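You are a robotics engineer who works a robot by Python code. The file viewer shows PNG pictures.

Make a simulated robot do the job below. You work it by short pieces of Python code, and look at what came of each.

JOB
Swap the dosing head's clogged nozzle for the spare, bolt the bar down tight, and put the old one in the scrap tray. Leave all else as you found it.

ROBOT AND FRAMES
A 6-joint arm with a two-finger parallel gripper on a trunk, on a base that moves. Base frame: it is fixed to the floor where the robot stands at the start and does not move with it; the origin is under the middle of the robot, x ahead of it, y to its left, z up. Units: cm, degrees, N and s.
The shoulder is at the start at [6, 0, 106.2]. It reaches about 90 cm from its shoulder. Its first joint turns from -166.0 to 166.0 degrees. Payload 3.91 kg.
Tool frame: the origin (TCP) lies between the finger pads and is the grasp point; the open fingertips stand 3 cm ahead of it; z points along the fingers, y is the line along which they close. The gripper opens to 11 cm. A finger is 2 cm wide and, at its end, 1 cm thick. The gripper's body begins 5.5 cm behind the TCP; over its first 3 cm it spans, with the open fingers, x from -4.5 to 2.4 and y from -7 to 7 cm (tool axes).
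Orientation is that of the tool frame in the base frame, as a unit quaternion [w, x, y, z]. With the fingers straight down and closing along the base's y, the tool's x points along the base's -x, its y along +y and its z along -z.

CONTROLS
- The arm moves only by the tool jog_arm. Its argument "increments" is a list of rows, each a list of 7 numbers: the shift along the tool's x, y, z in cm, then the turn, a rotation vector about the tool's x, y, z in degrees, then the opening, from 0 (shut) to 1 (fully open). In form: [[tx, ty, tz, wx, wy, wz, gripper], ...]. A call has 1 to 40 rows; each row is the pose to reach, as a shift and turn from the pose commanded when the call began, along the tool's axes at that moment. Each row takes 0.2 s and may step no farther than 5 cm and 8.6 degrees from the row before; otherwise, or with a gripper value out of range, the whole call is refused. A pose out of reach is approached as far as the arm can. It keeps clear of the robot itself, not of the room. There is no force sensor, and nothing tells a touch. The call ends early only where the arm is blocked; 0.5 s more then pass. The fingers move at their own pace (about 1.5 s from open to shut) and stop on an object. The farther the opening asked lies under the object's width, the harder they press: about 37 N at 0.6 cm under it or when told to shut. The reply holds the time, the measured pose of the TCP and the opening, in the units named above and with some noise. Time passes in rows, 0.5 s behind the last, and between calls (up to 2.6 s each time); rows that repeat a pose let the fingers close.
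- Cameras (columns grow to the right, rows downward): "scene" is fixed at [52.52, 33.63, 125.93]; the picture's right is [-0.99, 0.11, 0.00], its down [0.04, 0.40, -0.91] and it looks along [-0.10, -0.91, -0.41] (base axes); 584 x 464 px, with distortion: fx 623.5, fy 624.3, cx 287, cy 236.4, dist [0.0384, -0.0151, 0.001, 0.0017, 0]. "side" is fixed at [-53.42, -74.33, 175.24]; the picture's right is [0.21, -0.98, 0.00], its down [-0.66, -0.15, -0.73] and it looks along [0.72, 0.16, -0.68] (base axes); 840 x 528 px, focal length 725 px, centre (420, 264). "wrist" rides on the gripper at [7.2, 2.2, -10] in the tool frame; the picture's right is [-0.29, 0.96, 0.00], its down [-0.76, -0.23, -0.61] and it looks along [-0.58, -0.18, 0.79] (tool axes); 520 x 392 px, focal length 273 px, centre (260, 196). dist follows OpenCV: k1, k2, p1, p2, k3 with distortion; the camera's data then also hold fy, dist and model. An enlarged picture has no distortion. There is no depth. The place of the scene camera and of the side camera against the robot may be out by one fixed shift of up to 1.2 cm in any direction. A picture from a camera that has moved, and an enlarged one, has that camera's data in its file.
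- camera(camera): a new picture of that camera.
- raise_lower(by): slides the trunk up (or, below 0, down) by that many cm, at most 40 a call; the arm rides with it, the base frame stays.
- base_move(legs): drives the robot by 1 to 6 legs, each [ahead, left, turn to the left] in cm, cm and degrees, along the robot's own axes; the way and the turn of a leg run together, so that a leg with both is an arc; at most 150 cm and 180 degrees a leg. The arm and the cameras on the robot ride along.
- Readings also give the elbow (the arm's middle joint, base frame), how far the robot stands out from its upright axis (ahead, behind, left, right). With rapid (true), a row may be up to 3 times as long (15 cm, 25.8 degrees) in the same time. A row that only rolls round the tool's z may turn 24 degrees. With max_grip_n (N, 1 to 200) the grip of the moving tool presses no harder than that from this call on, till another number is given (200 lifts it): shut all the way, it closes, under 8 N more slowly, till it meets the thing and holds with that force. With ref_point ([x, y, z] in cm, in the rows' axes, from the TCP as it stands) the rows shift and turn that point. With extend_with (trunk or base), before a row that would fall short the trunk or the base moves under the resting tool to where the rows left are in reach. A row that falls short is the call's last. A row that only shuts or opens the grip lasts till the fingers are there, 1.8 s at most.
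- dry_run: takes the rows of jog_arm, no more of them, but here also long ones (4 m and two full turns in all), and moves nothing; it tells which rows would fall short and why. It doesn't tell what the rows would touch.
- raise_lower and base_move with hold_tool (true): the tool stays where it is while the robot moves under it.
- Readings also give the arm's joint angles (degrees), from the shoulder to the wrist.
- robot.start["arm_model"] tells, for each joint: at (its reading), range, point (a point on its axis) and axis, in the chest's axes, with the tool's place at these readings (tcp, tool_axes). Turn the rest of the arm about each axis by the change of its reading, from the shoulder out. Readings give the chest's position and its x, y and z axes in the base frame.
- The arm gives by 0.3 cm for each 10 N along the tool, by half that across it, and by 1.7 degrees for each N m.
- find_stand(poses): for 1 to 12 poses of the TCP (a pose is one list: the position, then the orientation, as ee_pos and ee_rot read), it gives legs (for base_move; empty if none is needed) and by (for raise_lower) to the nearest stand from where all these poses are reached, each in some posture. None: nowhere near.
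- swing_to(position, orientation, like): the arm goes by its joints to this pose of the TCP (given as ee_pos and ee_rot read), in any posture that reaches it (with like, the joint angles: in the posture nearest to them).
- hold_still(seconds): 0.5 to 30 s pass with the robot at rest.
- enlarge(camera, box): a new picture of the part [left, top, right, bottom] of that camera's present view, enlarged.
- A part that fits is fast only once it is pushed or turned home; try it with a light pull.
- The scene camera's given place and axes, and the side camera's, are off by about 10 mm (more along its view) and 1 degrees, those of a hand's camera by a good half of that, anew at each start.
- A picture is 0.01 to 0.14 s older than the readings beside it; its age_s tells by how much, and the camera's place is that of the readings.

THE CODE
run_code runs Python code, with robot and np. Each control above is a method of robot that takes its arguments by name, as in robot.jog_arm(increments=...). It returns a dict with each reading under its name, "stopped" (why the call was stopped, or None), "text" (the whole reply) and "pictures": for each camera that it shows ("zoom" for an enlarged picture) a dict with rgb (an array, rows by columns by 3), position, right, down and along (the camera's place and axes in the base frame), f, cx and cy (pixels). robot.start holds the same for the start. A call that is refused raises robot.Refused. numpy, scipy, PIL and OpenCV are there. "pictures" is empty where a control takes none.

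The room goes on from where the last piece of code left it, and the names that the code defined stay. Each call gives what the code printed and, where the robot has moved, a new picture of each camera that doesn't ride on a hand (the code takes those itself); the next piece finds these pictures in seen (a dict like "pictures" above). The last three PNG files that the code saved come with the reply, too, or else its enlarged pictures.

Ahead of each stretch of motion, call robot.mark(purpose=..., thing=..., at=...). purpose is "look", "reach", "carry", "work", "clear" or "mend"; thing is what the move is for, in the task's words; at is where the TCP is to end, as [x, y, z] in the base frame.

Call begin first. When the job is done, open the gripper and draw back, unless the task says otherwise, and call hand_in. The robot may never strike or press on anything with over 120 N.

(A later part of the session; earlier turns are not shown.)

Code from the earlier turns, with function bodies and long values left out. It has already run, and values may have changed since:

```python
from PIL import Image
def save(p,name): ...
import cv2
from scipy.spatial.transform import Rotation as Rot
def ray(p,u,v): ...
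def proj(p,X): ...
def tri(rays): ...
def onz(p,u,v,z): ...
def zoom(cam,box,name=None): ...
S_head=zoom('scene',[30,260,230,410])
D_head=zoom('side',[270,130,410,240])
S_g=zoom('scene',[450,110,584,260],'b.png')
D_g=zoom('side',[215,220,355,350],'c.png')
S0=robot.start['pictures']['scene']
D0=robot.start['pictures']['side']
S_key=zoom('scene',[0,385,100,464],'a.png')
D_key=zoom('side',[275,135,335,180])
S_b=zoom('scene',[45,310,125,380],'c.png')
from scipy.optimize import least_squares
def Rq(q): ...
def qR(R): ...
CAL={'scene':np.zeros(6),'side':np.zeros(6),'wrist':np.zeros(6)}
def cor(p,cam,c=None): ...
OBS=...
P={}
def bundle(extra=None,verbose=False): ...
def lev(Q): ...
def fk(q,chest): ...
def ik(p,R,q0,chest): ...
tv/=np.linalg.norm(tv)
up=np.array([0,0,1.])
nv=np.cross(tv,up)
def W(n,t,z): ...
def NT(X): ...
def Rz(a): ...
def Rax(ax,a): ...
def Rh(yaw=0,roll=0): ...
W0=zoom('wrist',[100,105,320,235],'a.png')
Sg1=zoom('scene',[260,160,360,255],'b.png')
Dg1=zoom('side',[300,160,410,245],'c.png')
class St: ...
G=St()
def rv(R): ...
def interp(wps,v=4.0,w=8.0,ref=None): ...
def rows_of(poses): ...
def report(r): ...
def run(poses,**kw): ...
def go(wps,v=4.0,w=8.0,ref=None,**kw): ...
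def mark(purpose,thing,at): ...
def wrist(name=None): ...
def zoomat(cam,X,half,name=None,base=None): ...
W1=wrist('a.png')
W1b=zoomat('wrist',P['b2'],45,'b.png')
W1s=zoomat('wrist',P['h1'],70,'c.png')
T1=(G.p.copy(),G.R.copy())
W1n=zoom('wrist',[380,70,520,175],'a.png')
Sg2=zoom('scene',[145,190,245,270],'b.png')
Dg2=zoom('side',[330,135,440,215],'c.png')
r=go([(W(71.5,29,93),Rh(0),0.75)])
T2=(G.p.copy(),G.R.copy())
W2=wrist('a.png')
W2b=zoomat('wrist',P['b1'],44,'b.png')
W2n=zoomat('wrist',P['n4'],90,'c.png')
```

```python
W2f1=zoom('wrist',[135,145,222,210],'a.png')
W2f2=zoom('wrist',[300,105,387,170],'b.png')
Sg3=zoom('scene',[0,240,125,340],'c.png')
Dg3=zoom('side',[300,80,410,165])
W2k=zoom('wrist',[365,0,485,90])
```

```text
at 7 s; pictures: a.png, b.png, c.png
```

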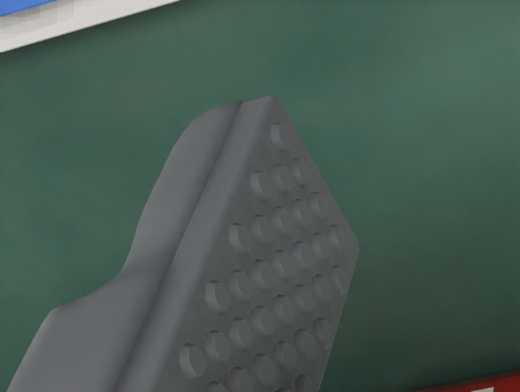

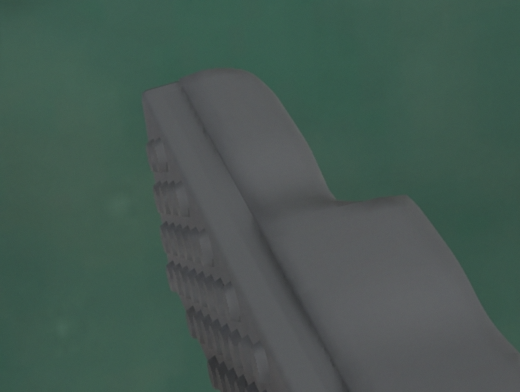

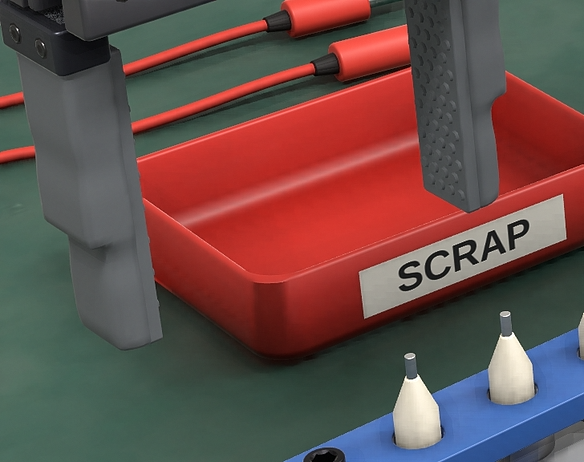

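```python
save(Dg3,'a.png');save(W2k,'b.png')
def rectify(p,cam,c,half,z=None,n=600,gamma=1.0):
    # top view: n up the picture, t to the left ... right = -t
    q=cor(p,cam) if cam else p
    s=(np.arange(n)-(n-1)/2)/n*2*half
    X=np.array(c,float)[None,None,:]-s[:,None,None]*nv-s[None,:,None]*tv
    d=X-q['position'];a=d@q['along']
    u=q['cx']+q['f']*(d@q['right'])/a;v=q['cy']+q['f']*(d@q['down'])/a
    im=cv2.remap(p['rgb'],u.astype('f4'),v.astype('f4'),cv2.INTER_CUBIC)
    return (255*(im/255.)**gamma).astype('u1')
def big(p,c,half,k=6,gamma=1.0,name=None):
    x0,y0=int(c[0]-half),int(c[1]-half)
    im=Image.fromarray((255*(p['rgb']/255.)**gamma).astype('u1')).crop((x0,y0,x0+2*half,y0+2*half)).resize((2*half*k,2*half*k),Image.BICUBIC)
    if name: im.save(name)
    return np.array(im)
Image.fromarray(np.hstack([big(W2b,(284,190),60,4,.45),big(W1b,(253,185),60,4,.45)])).save('c.png')
```

```text
at 7 s; pictures: a.png, b.png, c.png
```

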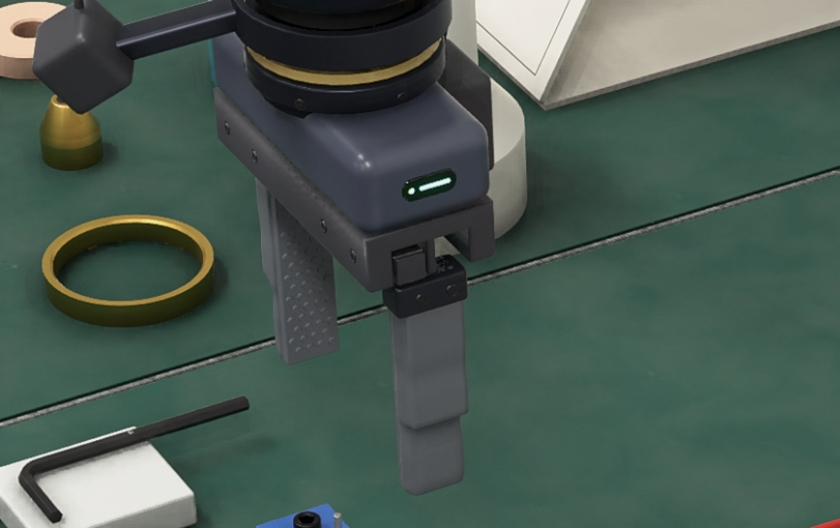

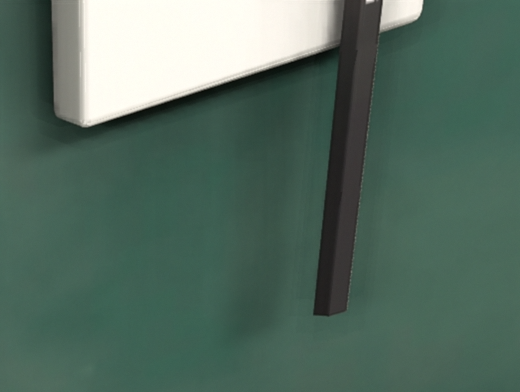

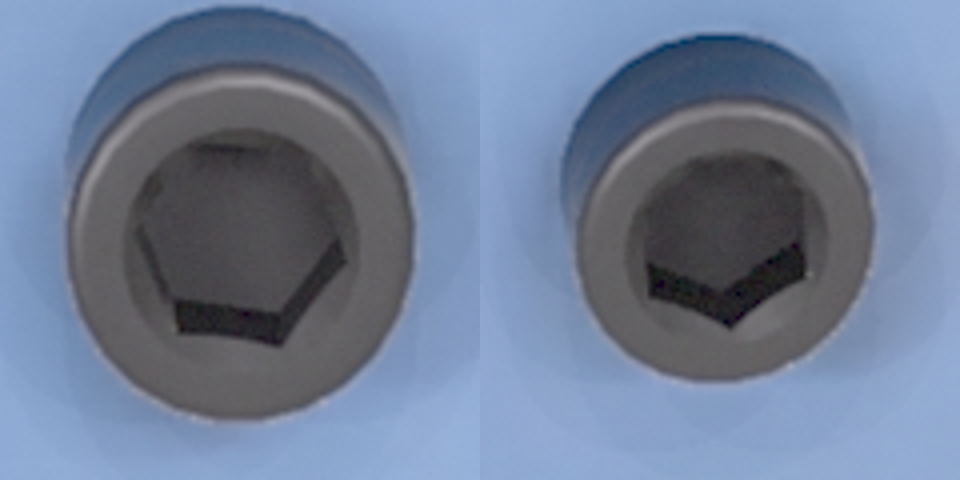

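```python
# nominal wrist mount (tool frame)
def ortho(A):
    U,_,Vt=np.linalg.svd(A);return U@Vt
ws=robot.start['pictures']['wrist']
MA=ortho(np.mean([R.T@np.array([w['right'],w['down'],w['along']]).T for w,R in[(W1,G.log[0][3]),(W2,G.log[1][3]),(W0,Rq([-0.001,-0.002,1,0.001]))]],0));MP=np.array([7.15,2.2,-10.])
print(MA.T)
POSE={'s':(np.array([15.65,-39.45,97.22]),Rq([0,0,1,0])),'0':(np.array([42.39,-40.98,97.17]),Rq([-0.0005,-0.002,1,0.0005])),'1':T1,'2':T2}
DP={k:np.zeros(6) for k in POSE}
def pose_of(k,d=None):
    d=DP[k] if d is None else d
    p,R=POSE[k];return p+d[:3],Rot.from_rotvec(np.radians(d[3:])).as_matrix()@R
def wcam(pic,pose,c=None):
    c=CAL['wrist'] if c is None else c
    p,R=pose;B=R@MA@Rot.from_rotvec(np.radians(c[3:])).as_matrix()
    q={'f':pic['f'],'cx':pic['cx'],'cy':pic['cy'],'position':p+R@(MP+c[:3]),'rgb':pic['rgb']}
    q['right'],q['down'],q['along']=B.T;return q
# obs: (cam,pic,posekey,target,uv,sigma); target: str world point, ('T',xyz) tool point, ('U',name) unknown tool point
O=[(c,p,None,n,uv,s*(2.5 if n in('c1','c2','c3','c4') else 1)) for c,p,n,uv,s in OBS if isinstance(n,str) and n not in('ks',)]
def T(x,y,z=3): return ('T',np.array([x,y,z],float))
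O+=[('scene',S_b,None,'b1',(191,191),1),('scene',S_b,None,'n1',(313,47),1),
('wrist',W0,'0','sp',(207,290),1),('wrist',W0,'0','h2',(86,181),1),('wrist',W0,'0','sc',(292,229),1),
('wrist',W1b,'1','b2',(254.5,185.3),1),('wrist',W1b,'1','n5',(487,237),1),('wrist',W1b,'1','hs2',(58,58),2),
('wrist',W1s,'1','h2',(155.5,191),1),('wrist',W1s,'1','h1',(287.5,187),1),('wrist',W1s,'1','sp',(371,268),1),
('wrist',W1n,'1','n3',(117,213),1),('wrist',W1n,'1','n2',(268,208),1),('wrist',W1n,'1','n1',(420,204),1),('wrist',W1n,'1','b1',(490,163),1.5),
('wrist',W2b,'2','b1',(284.4,191.5),1),('wrist',W2b,'2','n1',(48.5,318),1),('wrist',W2b,'2','hs1',(457,18),3),
('wrist',W2n,'2','b2',(149.5,207),1.5),('wrist',W2n,'2','n5',(198,216),1),('wrist',W2n,'2','n4',(301,185),1),('wrist',W2n,'2','n3',(408,152),1),('wrist',W2n,'2','sc',(47,250),1.5),
('wrist',W0,'0','hs2',(426,256),1),('scene',S_head,None,'hs1',(71,377),1.5),('side',D_head,None,'hs2',(610,477),2),
('side',Dg2,None,'b1',(101.5,189.5),1),('side',Dg2,None,'b2',(340,457),1),('side',Dg2,None,'n1',(134.5,184),1),('side',Dg2,None,'n2',(174,228),1),('side',Dg2,None,'n4',(255.5,317.5),1),('side',Dg2,None,'n5',(298,365),1),
('scene',Sg2,None,'sp',(517,329),1),('scene',Sg3,None,'n1',(410,355),1),('scene',Sg3,None,'n2',(505,314),1),
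('side',Dg3,None,'kl',(247,403),2),('side',D_key,None,'kl',(679,115),3),('wrist',W2k,'2','kl',(330,312),2),
('side',D_key,None,'kb2',(580,286),3),('wrist',W2k,'2','kb2',(80,127),3)]
h=5.515;g=4.095
O+=[('scene',S_g,'s',T(-1,-h),(248,309),3),('scene',S_g,'s',T(1,-h),(297,312),3),
('scene',Sg1,'0',T(-1,-h),(187,235),3),
('scene',Sg2,'1',T(-1,-h),(388,228),2),('scene',Sg2,'1',T(1,-h),(458,240),2),('scene',Sg2,'1',T(1,h),(197,424),2),
('scene',Sg3,'2',T(-1,-g),(424,190),2),('scene',Sg3,'2',T(1,-g),(467,213),2),('scene',Sg3,'2',T(1,g),(163,339),2),
('side',D_g,'s',T(1,h),(298,423),3),('side',D_g,'s',T(1,-h),(583,476),3),
('side',Dg1,'0',T(1,h),(208,361),2),('side',Dg1,'0',T(-1,h),(228,322),2),('side',Dg1,'0',T(1,-h),(584,419),2),
('side',Dg2,'1',T(1,h),(217,294),2),('side',Dg2,'1',T(-1,h),(265,270),2),('side',Dg2,'1',T(1,-h),(480,456),2),
('side',Dg3,'2',T(1,g),(288,364),2),('side',Dg3,'2',T(-1,g),(339,350),2),
('wrist',W2f1,'2',T(1,-g),(275,94),4),('wrist',W2f1,'2',T(-1,-g),(360,243),4),('wrist',W2f2,'2',T(1,g),(142,93),4),
('wrist',W0,'0',T(1,-h),(141,187),2),('wrist',W0,'0',T(-1,-h),(177,240),2)]
for nm,a in {'r1':[('wrist',W2,'2',(75,293.5),.5),('side',Dg1,'0',(526,174),1.5),('side',Dg2,'1',(417,190),1.5),('side',Dg3,'2',(354,256),1.5),('side',D_g,'s',(522,317),1.5)],
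 'r2':[('wrist',W2,'2',(140,280),.5),('side',Dg1,'0',(451,162),1.5),('side',Dg2,'1',(364,160),1.5),('side',Dg3,'2',(324,227),1.5),('side',D_g,'s',(464,306),1.5)],
 'r3':[('wrist',W2,'2',(324,242.5),.5),('side',Dg1,'0',(271,136),1.5),('side',Dg2,'1',(240,88),1.5),('side',Dg3,'2',(254,157),1.5),('side',D_g,'s',(327,282),1.5)]}.items():
    O+=[(c,p,k,('U',nm),uv,s) for c,p,k,uv,s in a]
U={'r1':np.array([2.4,-4,-6.]),'r2':np.array([2.4,-2,-6.]),'r3':np.array([2.4,2,-6.])}
def camof(c,p,k): return wcam(p,pose_of(k)) if c=='wrist' else cor(p,c)
def BA(extra=None,thr=2.5):
    names=sorted({o[3] for o in O if isinstance(o[3],str)});un=sorted(U);pk=sorted(POSE)
    for n in names:
        if n not in P: P[n]=tri([ray(camof(*o[:3]),*o[4]) for o in O if isinstance(o[3],str) and o[3]==n])[0]
    for k in pk: DP.setdefault(k,np.zeros(6))
    x0=np.concatenate([CAL['scene'],CAL['side'],CAL['wrist']]+[DP[k] for k in pk]+[U[n] for n in un]+[P[n] for n in names])
    a=18+6*len(pk);b=a+3*len(un)
    def un_(x): return {'scene':x[:6],'side':x[6:12],'wrist':x[12:18]},dict(zip(pk,x[18:a].reshape(-1,6))),dict(zip(un,x[a:b].reshape(-1,3))),dict(zip(names,x[b:].reshape(-1,3)))
    def f(x):
        C,D,UU,Q=un_(x);ps={k:pose_of(k,D[k]) for k in pk};cache={};res=[]
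        for cam,p,k,n,uv,s in O:
            if id(p) not in cache: cache[id(p)]=wcam(p,ps[k],C[cam]) if cam=='wrist' else cor(p,cam,C[cam])
            X=Q[n] if isinstance(n,str) else ps[k][0]+ps[k][1]@(n[1] if n[0]=='T' else UU[n[1]])
            res+=list((proj(cache[id(p)],X)-uv)/s)
        res+=list(x[:12]/np.array([1.2,1.2,1.5,1,1,1]*2))+list(x[12:18]/np.array([.5,.5,.7,.6,.6,.6]))
        for k in pk: res+=list(D[k]/np.array([.08,.08,.08,.1,.1,.1])/(2 if k=='s' else 1))
        if extra: res+=list(extra(Q))
        return np.array(res)
    s=least_squares(f,x0,loss='soft_l1',f_scale=2)
    C,D,UU,Q=un_(s.x);CAL.update(C);DP.update(D);U.update(UU);P.update(Q)
    r=s.fun[:2*len(O)].reshape(-1,2);print('rms',np.sqrt((r**2).mean()),CAL)
    for o,e in zip(O,r):
        if np.abs(e).max()>thr: print(o[0],o[2],o[3],o[4],e*o[5])
    for k in pk: print(k,NT(DP[k][:3]),NT(DP[k][3:]))
def lev(Q):
    return [(Q['b1'][2]-Q['b2'][2])/.02,(Q['n1'][2]-Q['n5'][2])/.02,(Q['hc1'][2]-Q['hc2'][2])/.03,(Q['h1'][2]-Q['h2'][2])/.01,(Q['hs1'][2]-Q['sc'][2])/.03,(Q['hs1'][2]-Q['hs2'][2])/.03]+list((Q['kb1']-Q['kb0'])[:2]/.05)
BA(lev)
for k in P: print(k,NT(P[k]))
print(U)
```

```text
[[-0.29   0.957  0.   ]
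 [-0.76  -0.23  -0.608]
 [-0.581 -0.176  0.794]]
rms 0.6300938544440229 {'scene': array([-0.61 , -0.029,  0.69 , -0.062,  0.704, -1.734]), 'side': array([-0.443, -0.748,  0.651,  0.288,  0.224, -0.953]), 'wrist': array([ 0.373,  0.211, -0.798, -0.823,  0.71 ,  0.443])}
scene 2 ('T', array([1.   , 4.095, 3.   ])) (163, 339) [ 5.033 -1.107]
wrist 0 ('T', array([-1.   , -5.515,  3.   ])) (177, 240) [2.113 6.64 ]
0 [0.012 0.018 0.064] [-0.067 -0.098  0.024]
1 [0.008 0.065 0.046] [ 0.112  0.087 -0.046]
2 [-0.1   -0.151 -0.124] [ 0.001 -0.016 -0.001]
s [ 0.167  0.119 -0.024] [-0.    -0.026  0.005]
b1 [69.353 30.017 85.652]
b2 [69.276 13.704 85.647]
c1 [ 76.75  -13.038 107.366]
c2 [ 76.642 -54.479 106.614]
c3 [ 62.21  -12.749  80.387]
c4 [ 61.905 -54.578  80.423]
h1 [72.001 -2.546 82.419]
h2 [71.982 -5.735 82.419]
hc1 [66.912 31.333 83.346]
hc2 [66.808 12.385 83.35 ]
kb0 [63.06  39.281 79.96 ]
kb1 [63.079 39.255 81.25 ]
ks [63.532 39.622 81.825]
n1 [69.342 27.438 87.384]
n2 [69.334 24.655 87.37 ]
n3 [69.308 21.856 87.396]
n4 [69.302 19.095 87.412]
n5 [69.286 16.29  87.392]
sc [71.218  4.121 80.577]
sp [72.011  0.932 86.374]
hs1 [69.435 32.488 80.596]
hs2 [69.277 11.218 80.605]
kb2 [69.035 39.116 81.444]
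kl [73.187 43.24  81.632]
{'r1': array([ 2.338, -4.574, -6.352]), 'r2': array([ 2.33 , -2.492, -6.343]), 'r3': array([ 2.319,  2.521, -6.346])}
at 7 s; pictures: none, as the robot has not moved
```

```python
Dc=cor(D0,'side');Sc=cor(S0,'scene')
print('neighbours',[NT(onz(Dc,*uv,80)) for uv in[(353,112),(308,124),(271,140)]])
def gw(w): return (w+0.28)/11.31   # opening in cm -> command
Rk=Rh(0,-30)
kg=W(70.7,43.24,81.5)
pre=kg-Rk@np.array([0,0,2.5+3.5])
mark('reach','hex key',kg-Rk@np.array([0,0,2.5]))
r=go([(W(71,41,91.5),Rh(0,-20),0.4),(pre,Rk,0.2,2.5)])
POSE['3']=(G.p.copy(),G.R.copy());DP['3']=np.zeros(6)
W3=wrist('a.png')
W3k=zoom('wrist',[160,0,340,135],'b.png')
Dg4=zoom('side',[275,115,355,180],'c.png')
```

```text
neighbours [array([86.304, 55.684, 80.   ]), array([74.163, 56.168, 80.   ]), array([63.572, 54.06 , 80.   ])]
t 9.5 cmd [70.7   46.24  86.696] err [-0.064 -0.093 -0.016] rot [-0.06   0.277  0.024] w 2.25 q [9.9, 63.5, 0.0, 59.0, -24.4, 77.6, 45.7]
at 10 s; pictures: scene, side, a.png, b.png, c.png
```

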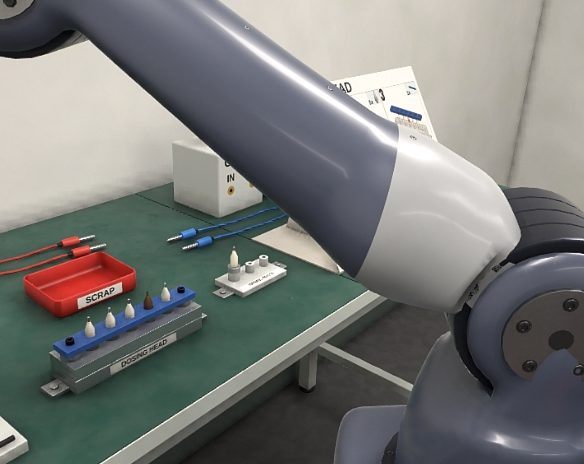

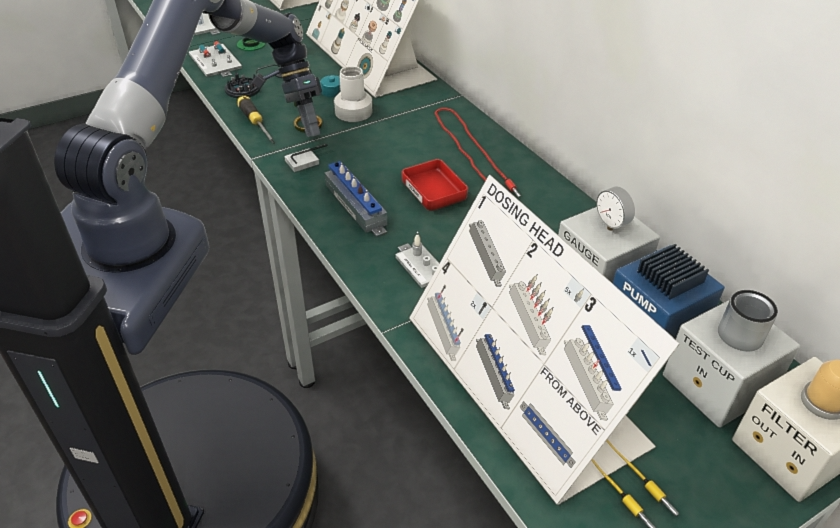

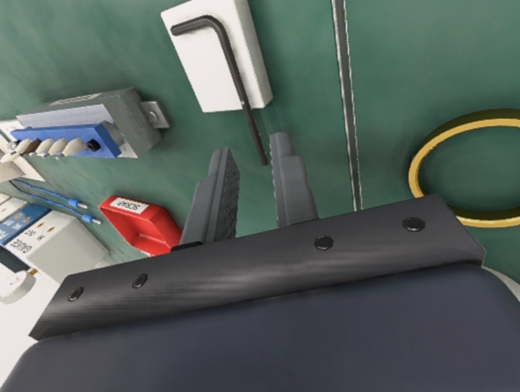

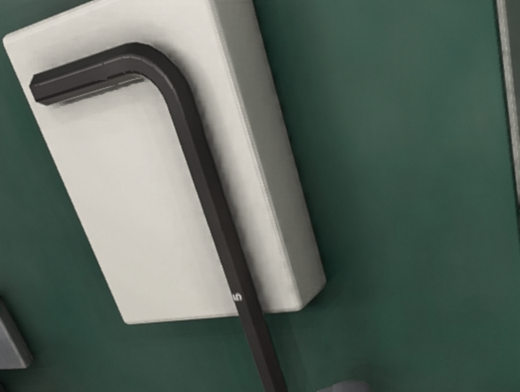

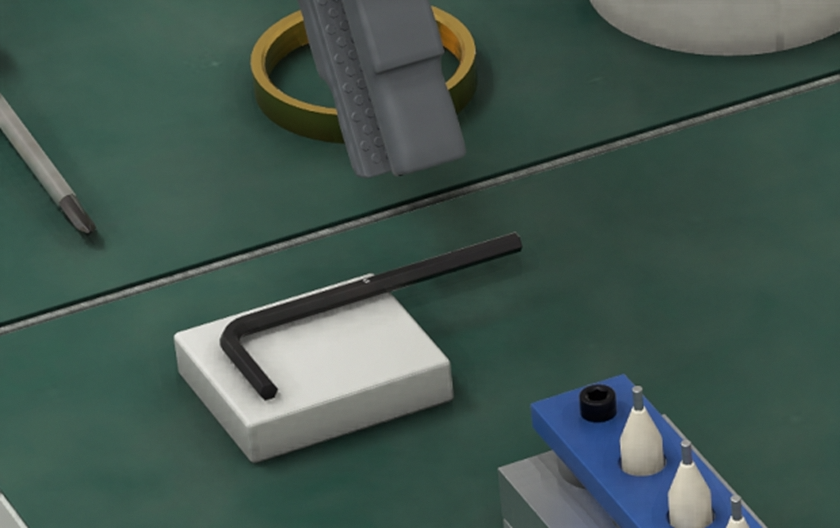

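```python
W3t=zoom('wrist',[215,105,302,170],'a.png')
W3s=zoom('wrist',[160,0,247,65],'b.png')
ims=[]
for pic,k,b in[(W2b,'2','b1'),(W1b,'1','b2')]:
    q=wcam(pic,pose_of(k));ims.append(rectify(q,None,P[b],0.6,n=480,gamma=.45))
Image.fromarray(np.hstack(ims)).save('c.png')
```

```text
at 10 s; pictures: a.png, b.png, c.png
```

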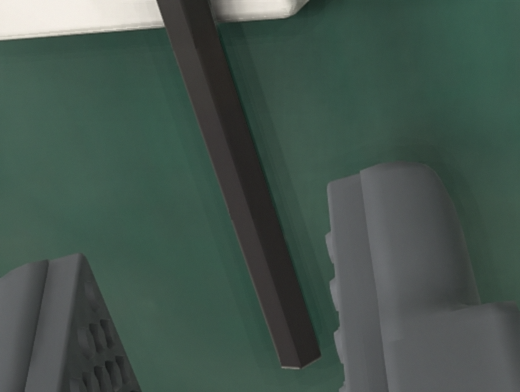

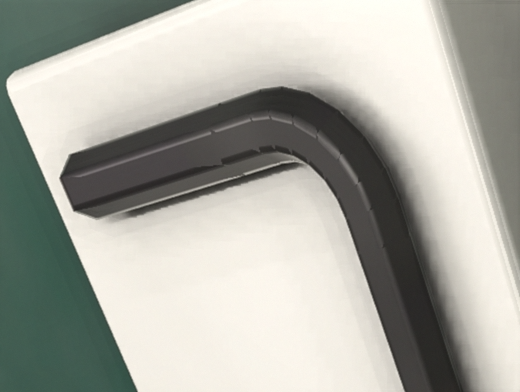

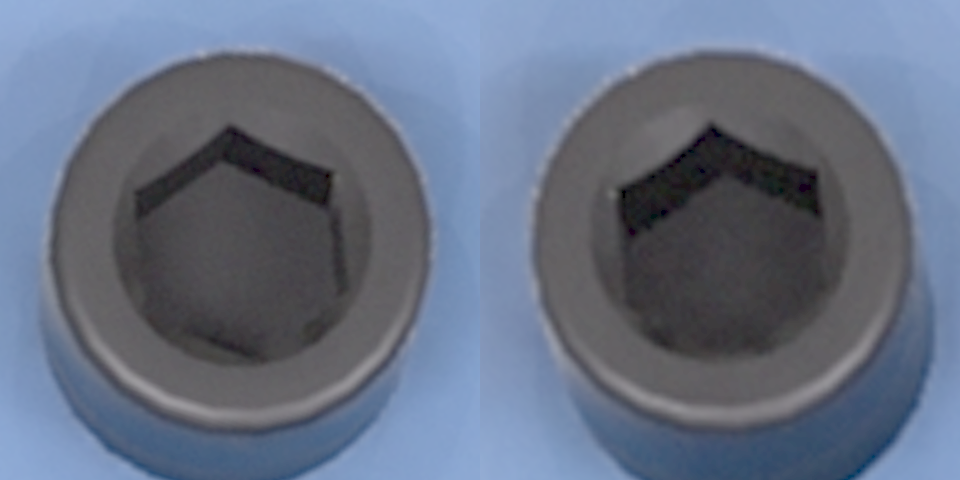

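```python
from scipy.ndimage import map_coordinates,gaussian_filter
from scipy.spatial import ConvexHull
def projN(q,X):
    d=np.atleast_2d(X)-q['position'];a=d@q['along']
    return np.stack([q['cx']+q['f']*(d@q['right'])/a,q['cy']+q['f']*(d@q['down'])/a],1)
def fcam(pic,cam):
    q=cor(pic,cam);q['rgb']=pic['rgb'];return q
KD={'af':0.48,'Ls':3.05,'Ll':9.1}
def hexring(af): return [(af/np.sqrt(3)*np.cos(a),af/np.sqrt(3)*np.sin(a)) for a in np.radians(np.arange(6)*60)]
def key_parts(kd,s0=1.1,l0=1.1):   # frame (S,L,N)
    h=hexring(kd['af'])
    return {'S':np.array([[s,a,b] for s in(s0,kd['Ls']) for a,b in h]),'L':np.array([[a,l,b] for l in(l0,kd['Ll']) for a,b in h])}
def sample_edges(q,V,skip,step=6,rng=8,keep=None,minc=6):
    # V: world vertices of a convex part. returns (i,j,uv) edge hits
    uv=projN(q,V);hv=ConvexHull(uv).vertices;cen=uv[hv].mean(0);out=[]
    im=gaussian_filter(q['rgb'].astype(float),(.8,.8,0));H,Wd=im.shape[:2]
    for a,b in zip(hv,np.roll(hv,-1)):
        if skip(a,b): continue
        e=uv[b]-uv[a];Ln=np.linalg.norm(e);e/=Ln;nn=np.array([e[1],-e[0]])
        if nn@(uv[a]-cen)<0: nn=-nn
        m=max(1,int(Ln/step))
        for s in (np.arange(m)+.5)/m:
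            c=uv[a]+e*Ln*s
            if not(rng+2<c[0]<Wd-rng-2 and rng+2<c[1]<H-rng-2): continue
            if keep and not keep(c,V[a]+(V[b]-V[a])*s): continue
            ts=np.arange(-rng,rng+.01,.25);pp=c+ts[:,None]*nn
            pr=np.mean([np.stack([map_coordinates(im[...,k],[pp[:,1]+o*e[1],pp[:,0]+o*e[0]],order=1) for k in range(3)],1) for o in(-1.5,0,1.5)],0)
            gr=np.linalg.norm(np.gradient(pr,.25,axis=0),axis=1);i=gr.argmax()
            if gr[i]<minc/3 or i in(0,len(ts)-1): continue
            lo,hi=max(0,i-5),min(len(ts),i+6);wt=np.clip(gr[lo:hi]-.5*gr[i],0,None)
            out.append((a,b,c+nn*(ts[lo:hi]@wt/wt.sum())))
    return out
def edge_res(q,V,hits):
    if not hits: return np.zeros(0)
    uv=projN(q,V);a=uv[[h[0] for h in hits]];b=uv[[h[1] for h in hits]];x=np.array([h[2] for h in hits])
    e=b-a;e/=np.linalg.norm(e,axis=1)[:,None];return (x-a)[:,0]*e[:,1]-(x-a)[:,1]*e[:,0]
def overlay(q,Vs,hits=(),k=2,gamma=.7,extra=()):
    im=cv2.resize((255*(q['rgb']/255.)**gamma).astype('u1'),None,fx=k,fy=k,interpolation=cv2.INTER_CUBIC)
    for V in Vs:
        uv=projN(q,V);hv=ConvexHull(uv).vertices
        cv2.polylines(im,[np.round(((uv[hv]+.5)*k-.5)*16).astype(np.int32)],True,(255,255,0),1,cv2.LINE_AA,4)
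    for h in hits: cv2.circle(im,tuple(np.round((h[2]+.5)*k-.5).astype(int)),1,(255,0,0),-1)
    for X in extra: cv2.drawMarker(im,tuple(np.round((projN(q,X)[0]+.5)*k-.5).astype(int)),(0,255,255),0,10)
    return im
def fit_key(views,o,R,free=(),sig=(1,10),iters=(12,7,4),names=None,kd=None):
    kd=dict(kd or KD);o0,R_0=o.copy(),R.copy();x=np.r_[np.zeros(6),[kd[k] for k in free]]
    def mod(x):
        k2=dict(kd);k2.update(dict(zip(free,x[6:])));Rr=Rot.from_rotvec(np.radians(x[3:6])).as_matrix()@R_0
        return {n:o0+x[:3]+V@Rr.T for n,V in key_parts(k2).items()},o0+x[:3],Rr,k2
    for rng in iters:
        Vs=mod(x)[0];Hs=[]
        for vw in views:
            q=vw[0]
            for n in vw[1]: Hs.append((q,n,sample_edges(q,Vs[n],lambda a,b:a<6 and b<6,rng=rng,keep=vw[2] if len(vw)>2 else None)))
        def f(x):
            Vs=mod(x)[0];return np.concatenate([edge_res(q,Vs[n],h) for q,n,h in Hs]+[x[:3]/sig[0],x[3:6]/sig[1]])
        s=least_squares(f,x,loss='cauchy',f_scale=1.0);x=s.x
    Vs,o,R,kd=mod(x);print('med res',np.median(np.abs(s.fun)),len(s.fun),kd)
    for vw,nm in zip(views,names or []):
        if nm: Image.fromarray(overlay(vw[0],Vs.values(),[h for q,n,hh in Hs if q is vw[0] for h in hh])).save(nm)
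    return o,R,kd
O+=[('wrist',W3,'3','hs1',(153,115),1),('wrist',W3,'3','b1',(90.5,145.5),1),('wrist',W3k,'3','kb1',(2,37),2),('wrist',W3k,'3','kb2',(124,325),2),
('side',Dg4,None,'kb1',(249,424),2),('side',Dg4,None,'kb2',(451,362),2),('side',Dg4,None,'kb3',(371,274),2),('wrist',W3k,'3','kb3',(302,311),2),
('wrist',W3t,'3','kl',(300,359),3),('side',Dg4,None,'kl',(519,242),2),('side',Dg4,None,'b1',(597.5,395),1.5),
('wrist',W3t,'3',T(1,1.125),(327,182),3),('wrist',W3t,'3',T(1,-1.125),(82,253),3),('side',Dg4,'3',T(1,-1.125),(385,160),8),('side',Dg4,'3',T(1,1.125),(371,177),3)]
O=[o for o in O if not(o[2]=='3' and o[4]==(385,160))]
BA(lev)
for k in ('b1','b2','kb0','kb1','kb2','kb3','kl'): print(k,NT(P[k]))
p3=pose_of('3')
vs=[(wcam(W3s,p3),'SL'),(wcam(W3t,p3),'L'),(fcam(Dg4,'side'),'SL'),(wcam(W2k,pose_of('2')),'L'),(fcam(S_key,'scene'),'S')]
ko,kR,kd=fit_key(vs,W(64.05,43.25,81.55),np.array([-tv,nv,up]).T,free=('af','Ls','Ll'),iters=(16,10,6,4),names=['a.png','b.png','c.png'])
print(NT(ko),[NT(c) for c in kR.T])
```

```text
rms 0.6923695867781319 {'scene': array([-0.573, -0.036,  0.6  , -0.074,  0.672, -1.747]), 'side': array([-0.416, -0.598,  0.607,  0.351,  0.212, -0.994]), 'wrist': array([ 0.415,  0.217, -0.791, -0.917,  0.739,  0.423])}
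wrist 0 ('T', array([-1.   , -5.515,  3.   ])) (177, 240) [2.235 6.933]
wrist 3 ('T', array([1.   , 1.125, 3.   ])) (327, 182) [-8.365  0.075]
0 [0.004 0.027 0.054] [-0.071 -0.091  0.033]
1 [0.011 0.092 0.041] [ 0.121  0.095 -0.055]
2 [-0.102 -0.108 -0.118] [ 0.027 -0.015 -0.018]
3 [ 0.026 -0.057  0.014] [-0.042  0.005  0.032]
s [ 0.156  0.087 -0.042] [-0.005 -0.028  0.007]
b1 [69.346 30.066 85.636]
b2 [69.273 13.736 85.632]
kb0 [63.029 39.337 79.954]
kb1 [63.023 39.316 81.271]
kb2 [69.082 39.239 81.347]
kb3 [69.097 44.407 81.317]
kl [73.185 43.298 81.648]
med res 0.6572514324097796 487 {'af': np.float64(0.47142347415083685), 'Ls': np.float64(3.346668262644029), 'Ll': np.float64(9.148579884632511)}
[64.019 43.329 81.632] [array([-0.003, -1.   , -0.027]), array([ 1.   , -0.003, -0.003]), array([ 0.003, -0.027,  1.   ])]
at 10 s; pictures: a.png, b.png, c.png
```

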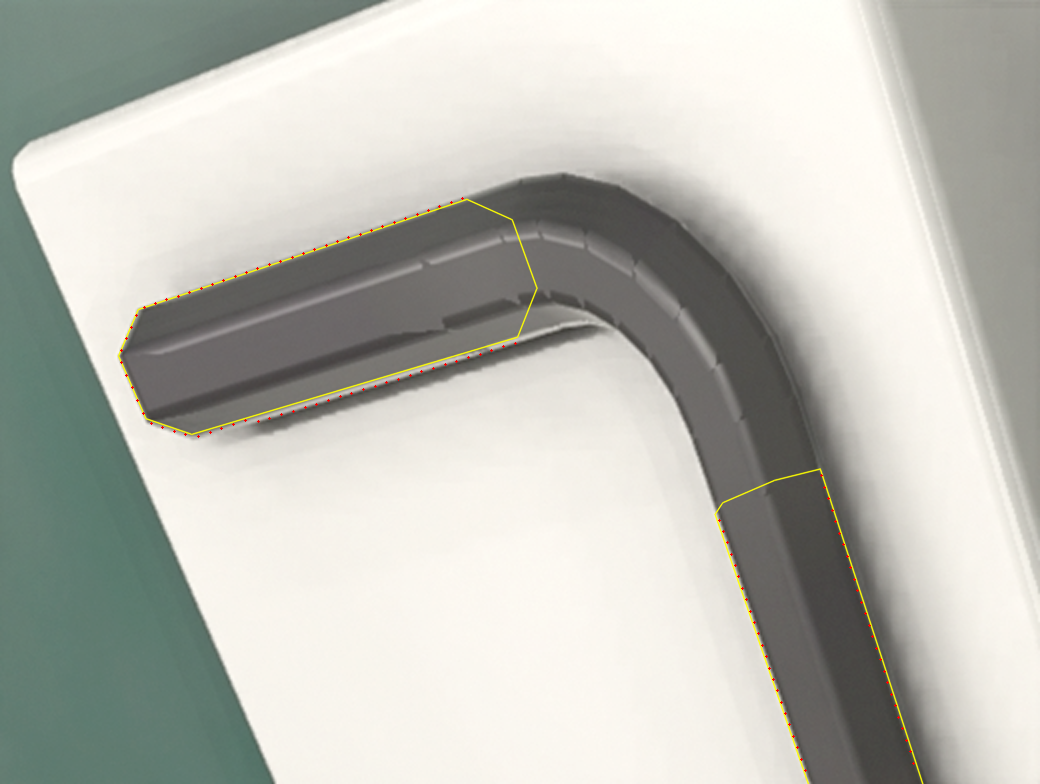

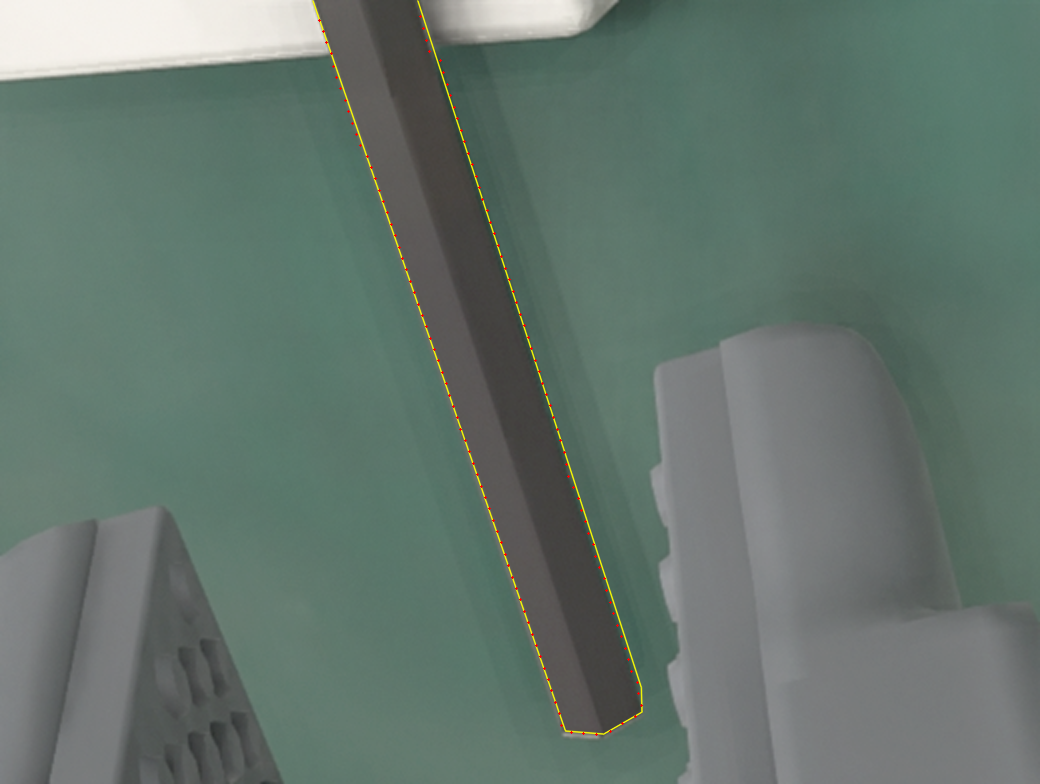

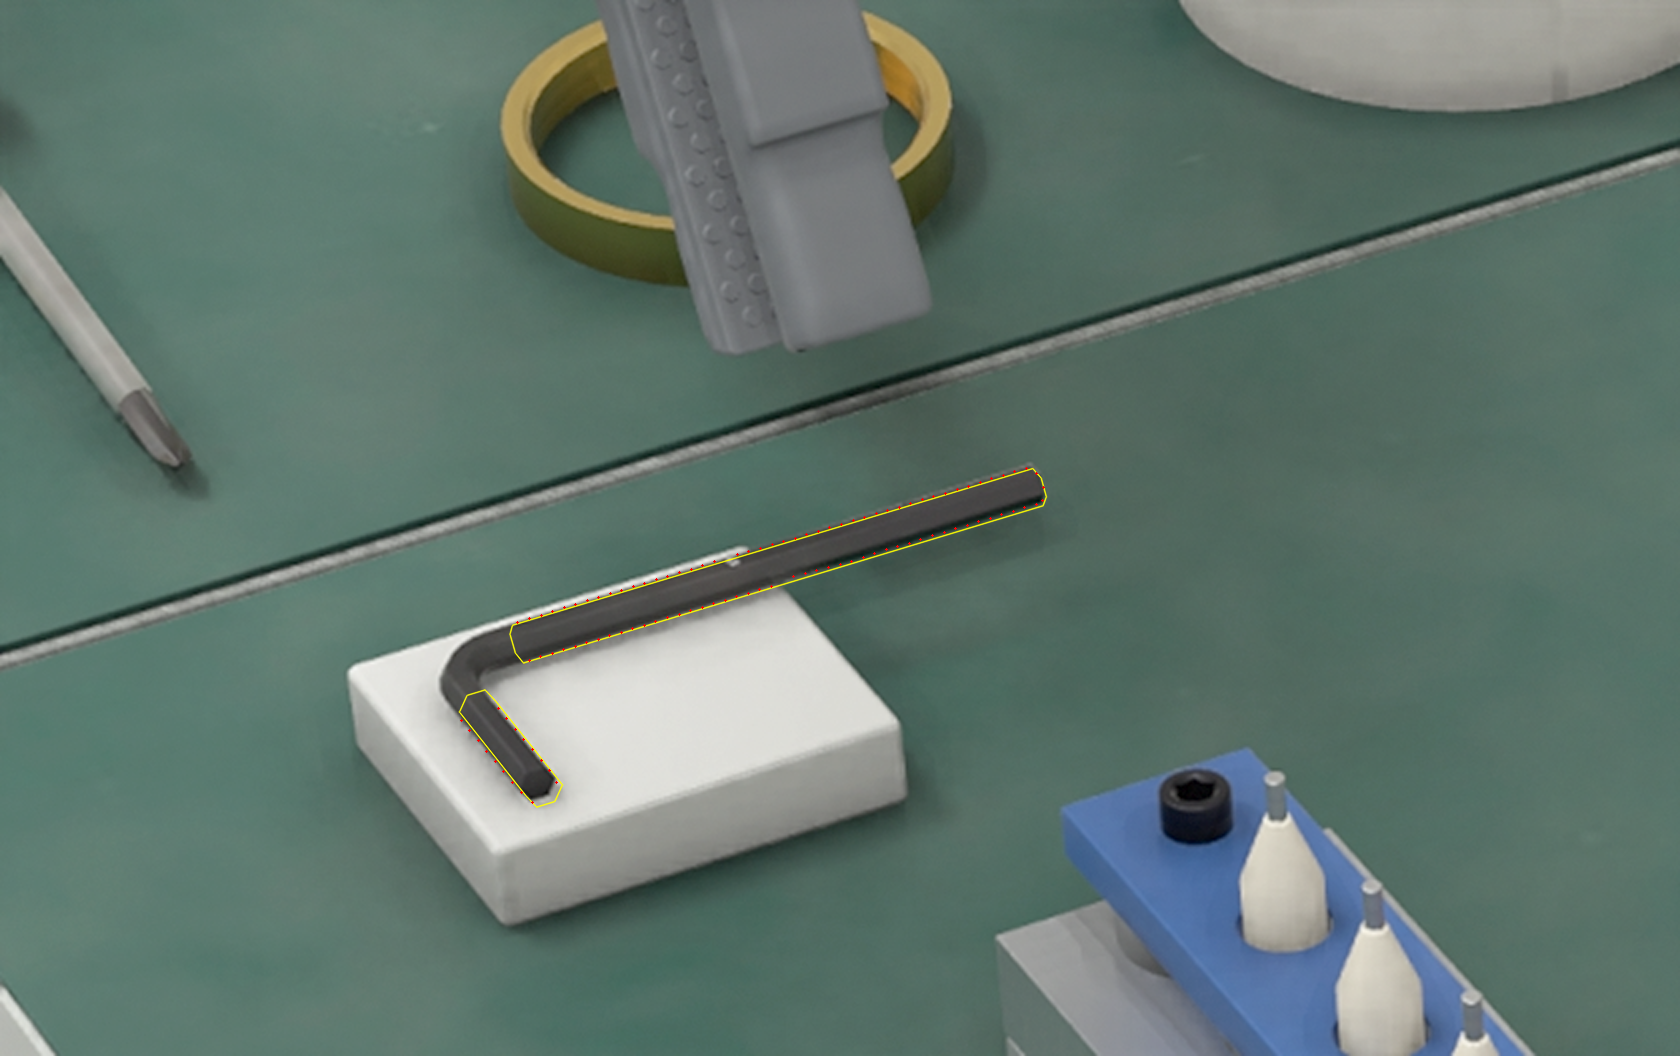

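```python
def gw(w): return w/11.0
KD.update(af=0.47,Ls=3.3,Ll=9.15)
KEY0=(W(64.02,43.32,81.6),np.array([-tv,nv,up]).T)
kg=W(70.7,43.31,81.6)
Rk=Rh(0,-30.5)
pg=kg-Rk@np.array([0,0,2.35])-DP['3'][:3]*0.5
mark('reach','hex key',pg)
r=go([(pg-Rk@np.array([0,0,1.0]),Rk,gw(1.2),1.3),(pg,Rk,gw(1.1),0.5),(pg,Rk,0.0)])
PG=(G.p.copy(),G.R.copy())
W4=wrist('a.png');W4k=zoom('wrist',[150,0,330,170],'b.png');Dg5=zoom('side',[275,115,355,180],'c.png')
```

```text
t 11.2 cmd [70.687 44.531 83.618] err [-0.085 -0.026  0.102] rot [-0.172 -0.134 -0.067] w 0.39 q [11.1, 65.8, 0.0, 61.1, -25.8, 73.5, 46.9]
at 11 s; pictures: scene, side, a.png, b.png, c.png
```

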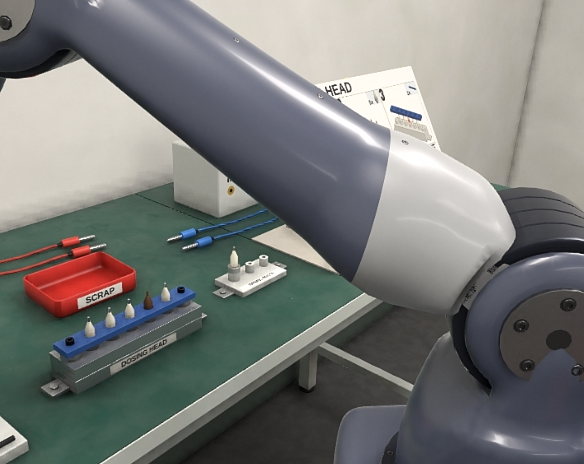

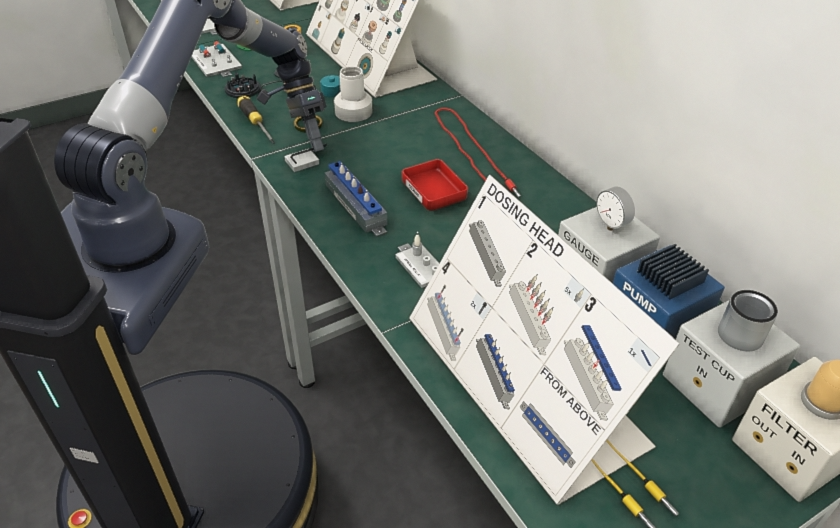

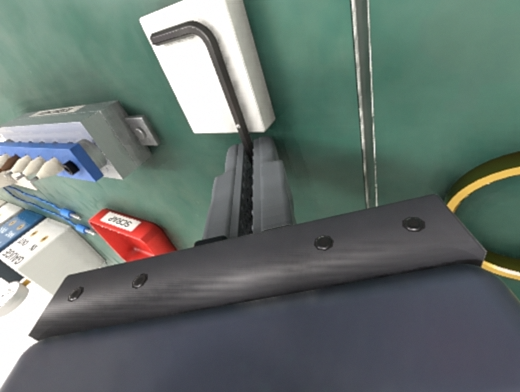

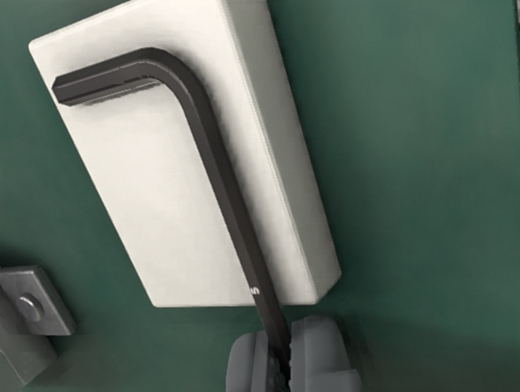

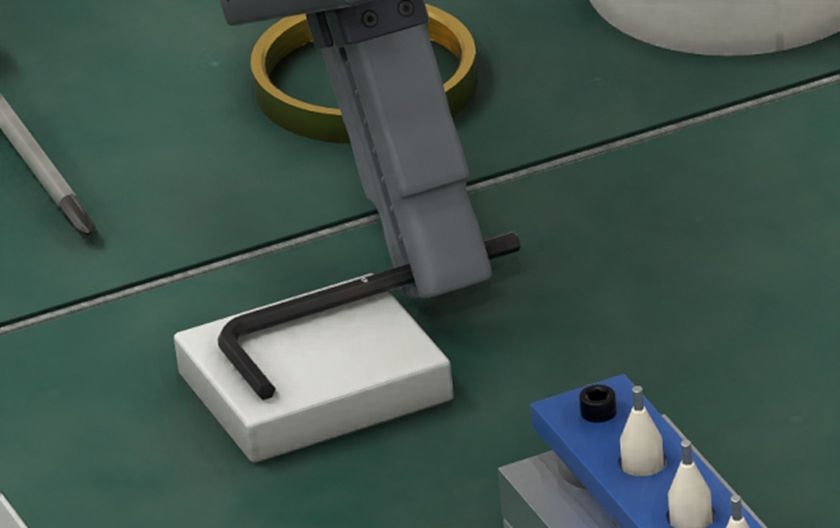

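```python
Kt=(PG[1].T@(KEY0[0]-PG[0]),PG[1].T@KEY0[1]);print(Kt)
def keyR(yaw,roll=90): return Rz(yaw)@Rax(nv,roll)@np.array([-tv,nv,up]).T
print(NT(keyR(0)[:,0]))
def tool_for(o,R,K=None):
    K=K or Kt;Rt=R@K[1].T;return o-Rt@K[0],Rt
tgt=tool_for(P['b1']+up*(0.7+KD['Ls']),keyR(5.5))
wps=[(PG[0]+up*2.5,PG[1],0,1.5),tool_for(W(65,41,88),keyR(1,20)),tool_for(W(68,34,91),keyR(4,65)),tool_for(P['b1']+up*(1.5+KD['Ls']),keyR(5.5)),(*tgt,0,0.5)]
ps=interp(wps)
print(len(ps),robot.dry_run(increments=rows_of(ps))['text'])
mark('carry','hex key',tgt[0])
r=run(ps)
def look3(X,hw=44,hs=49,hd=70,names=('a.png','b.png','c.png')):
    cur=(G.p.copy(),G.R.copy());w=wrist();c=projN(wcam(w,cur),X)[0];hy=hw*392/520
    c=np.clip(c,[hw,hy],[520-hw,392-hy])
    a=zoom('wrist',[float(c[0]-hw),float(c[1]-hy),float(c[0]+hw),float(c[1]+hy)],names[0])
    return cur,a,zoomat('scene',X,hs,names[1]),zoomat('side',X,hd,names[2]),w
L1=look3(P['b1']+up*1.5,hw=60)
```

```text
(array([ 6.667, -0.02 ,  2.353]), array([[ 0.   , -1.   ,  0.   ],
       [-0.862, -0.   , -0.508],
       [ 0.508, -0.   , -0.862]]))
[ 0. -0. -1.]
17 every row is in reach
t 15.6 cmd [76.176 28.696 90.847] err [-0.14  -0.175  0.093] rot [-0.074 -0.032 -0.261] w 0.02 q [57.8, 63.3, 0.0, 66.7, 56.1, 82.3, -42.3]
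at 16 s; pictures: scene, side, a.png, b.png, c.png
```

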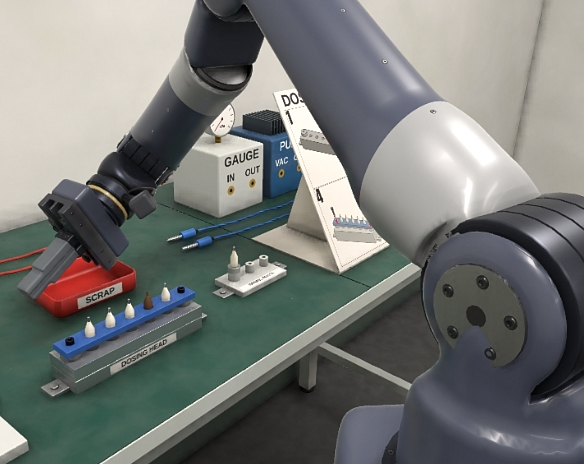

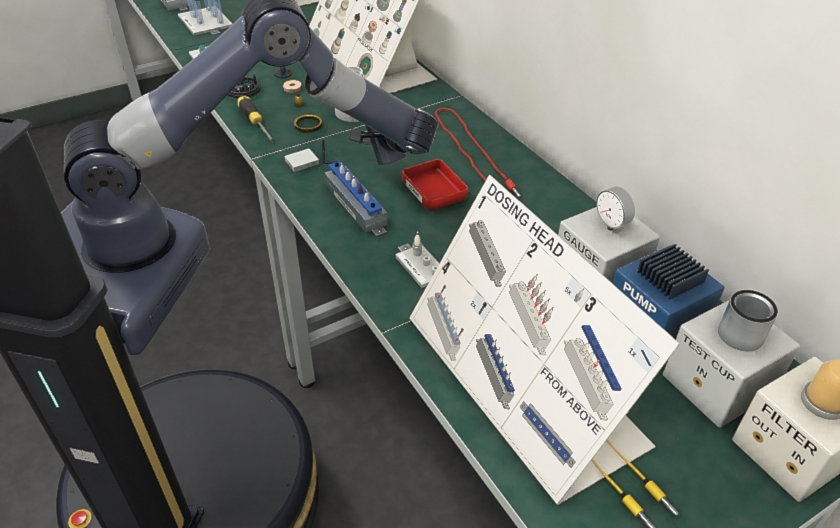

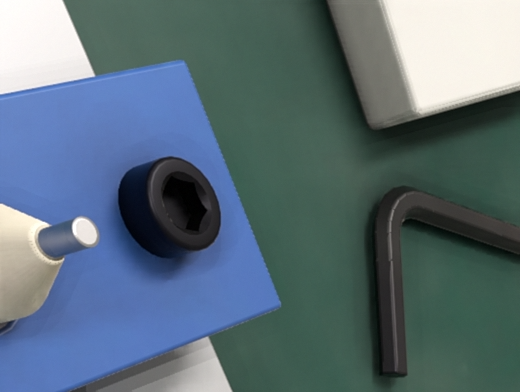

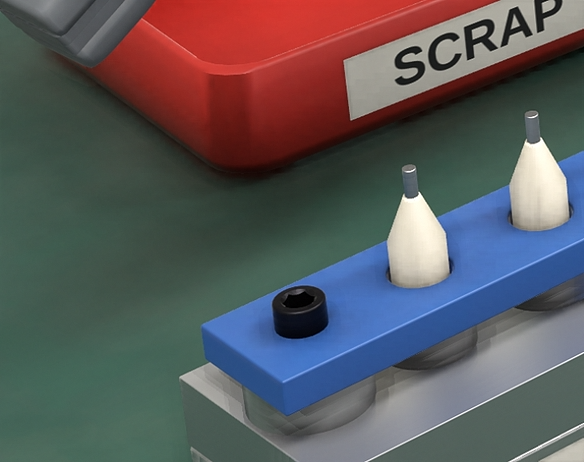

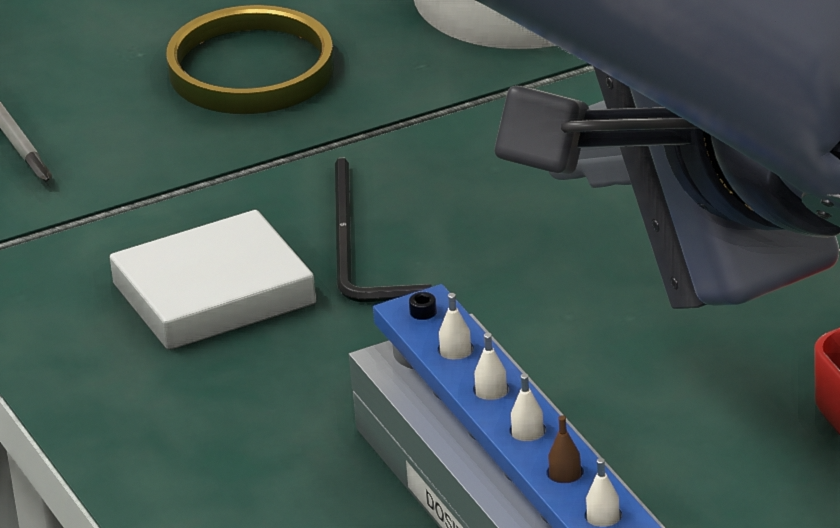

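```python
def finger_parts(w,pose,zmin=0.3):
    p,R=pose;return [p+np.array([[x,s*(w/2+y),z] for x in(-1,1) for y in(0,1) for z in(zmin,3)])@R.T for s in(1,-1)]
q=wcam(W4k,PG);qs=fcam(Dg5,'side')
o,R,_=fit_key([(q,'SL',lambda c,X:c[1]<315),(qs,'SL',lambda c,X:not 400<c[0]<495)],KEY0[0],KEY0[1])
print('key in tool',PG[1].T@(o-PG[0]),PG[1].T@R,NT(o))
Vs=[o+V@R.T for V in key_parts(KD).values()]+finger_parts(0.39,PG)
Image.fromarray(overlay(q,Vs,k=4,gamma=.55)[1100:,700:1700]).save('a.png')
Image.fromarray(overlay(qs,Vs,k=4,gamma=.55)[600:1400,1200:2200]).save('b.png')
save(L1[4],'c.png')
```

```text
med res 0.17545878064757758 166 {'af': 0.47, 'Ls': 3.3, 'Ll': 9.15}
key in tool [6.74  0.043 2.283] [[ 0.006 -1.     0.004]
 [-0.852 -0.007 -0.523]
 [ 0.523 -0.    -0.852]] [63.947 43.409 81.629]
at 16 s; pictures: a.png, b.png, c.png
```

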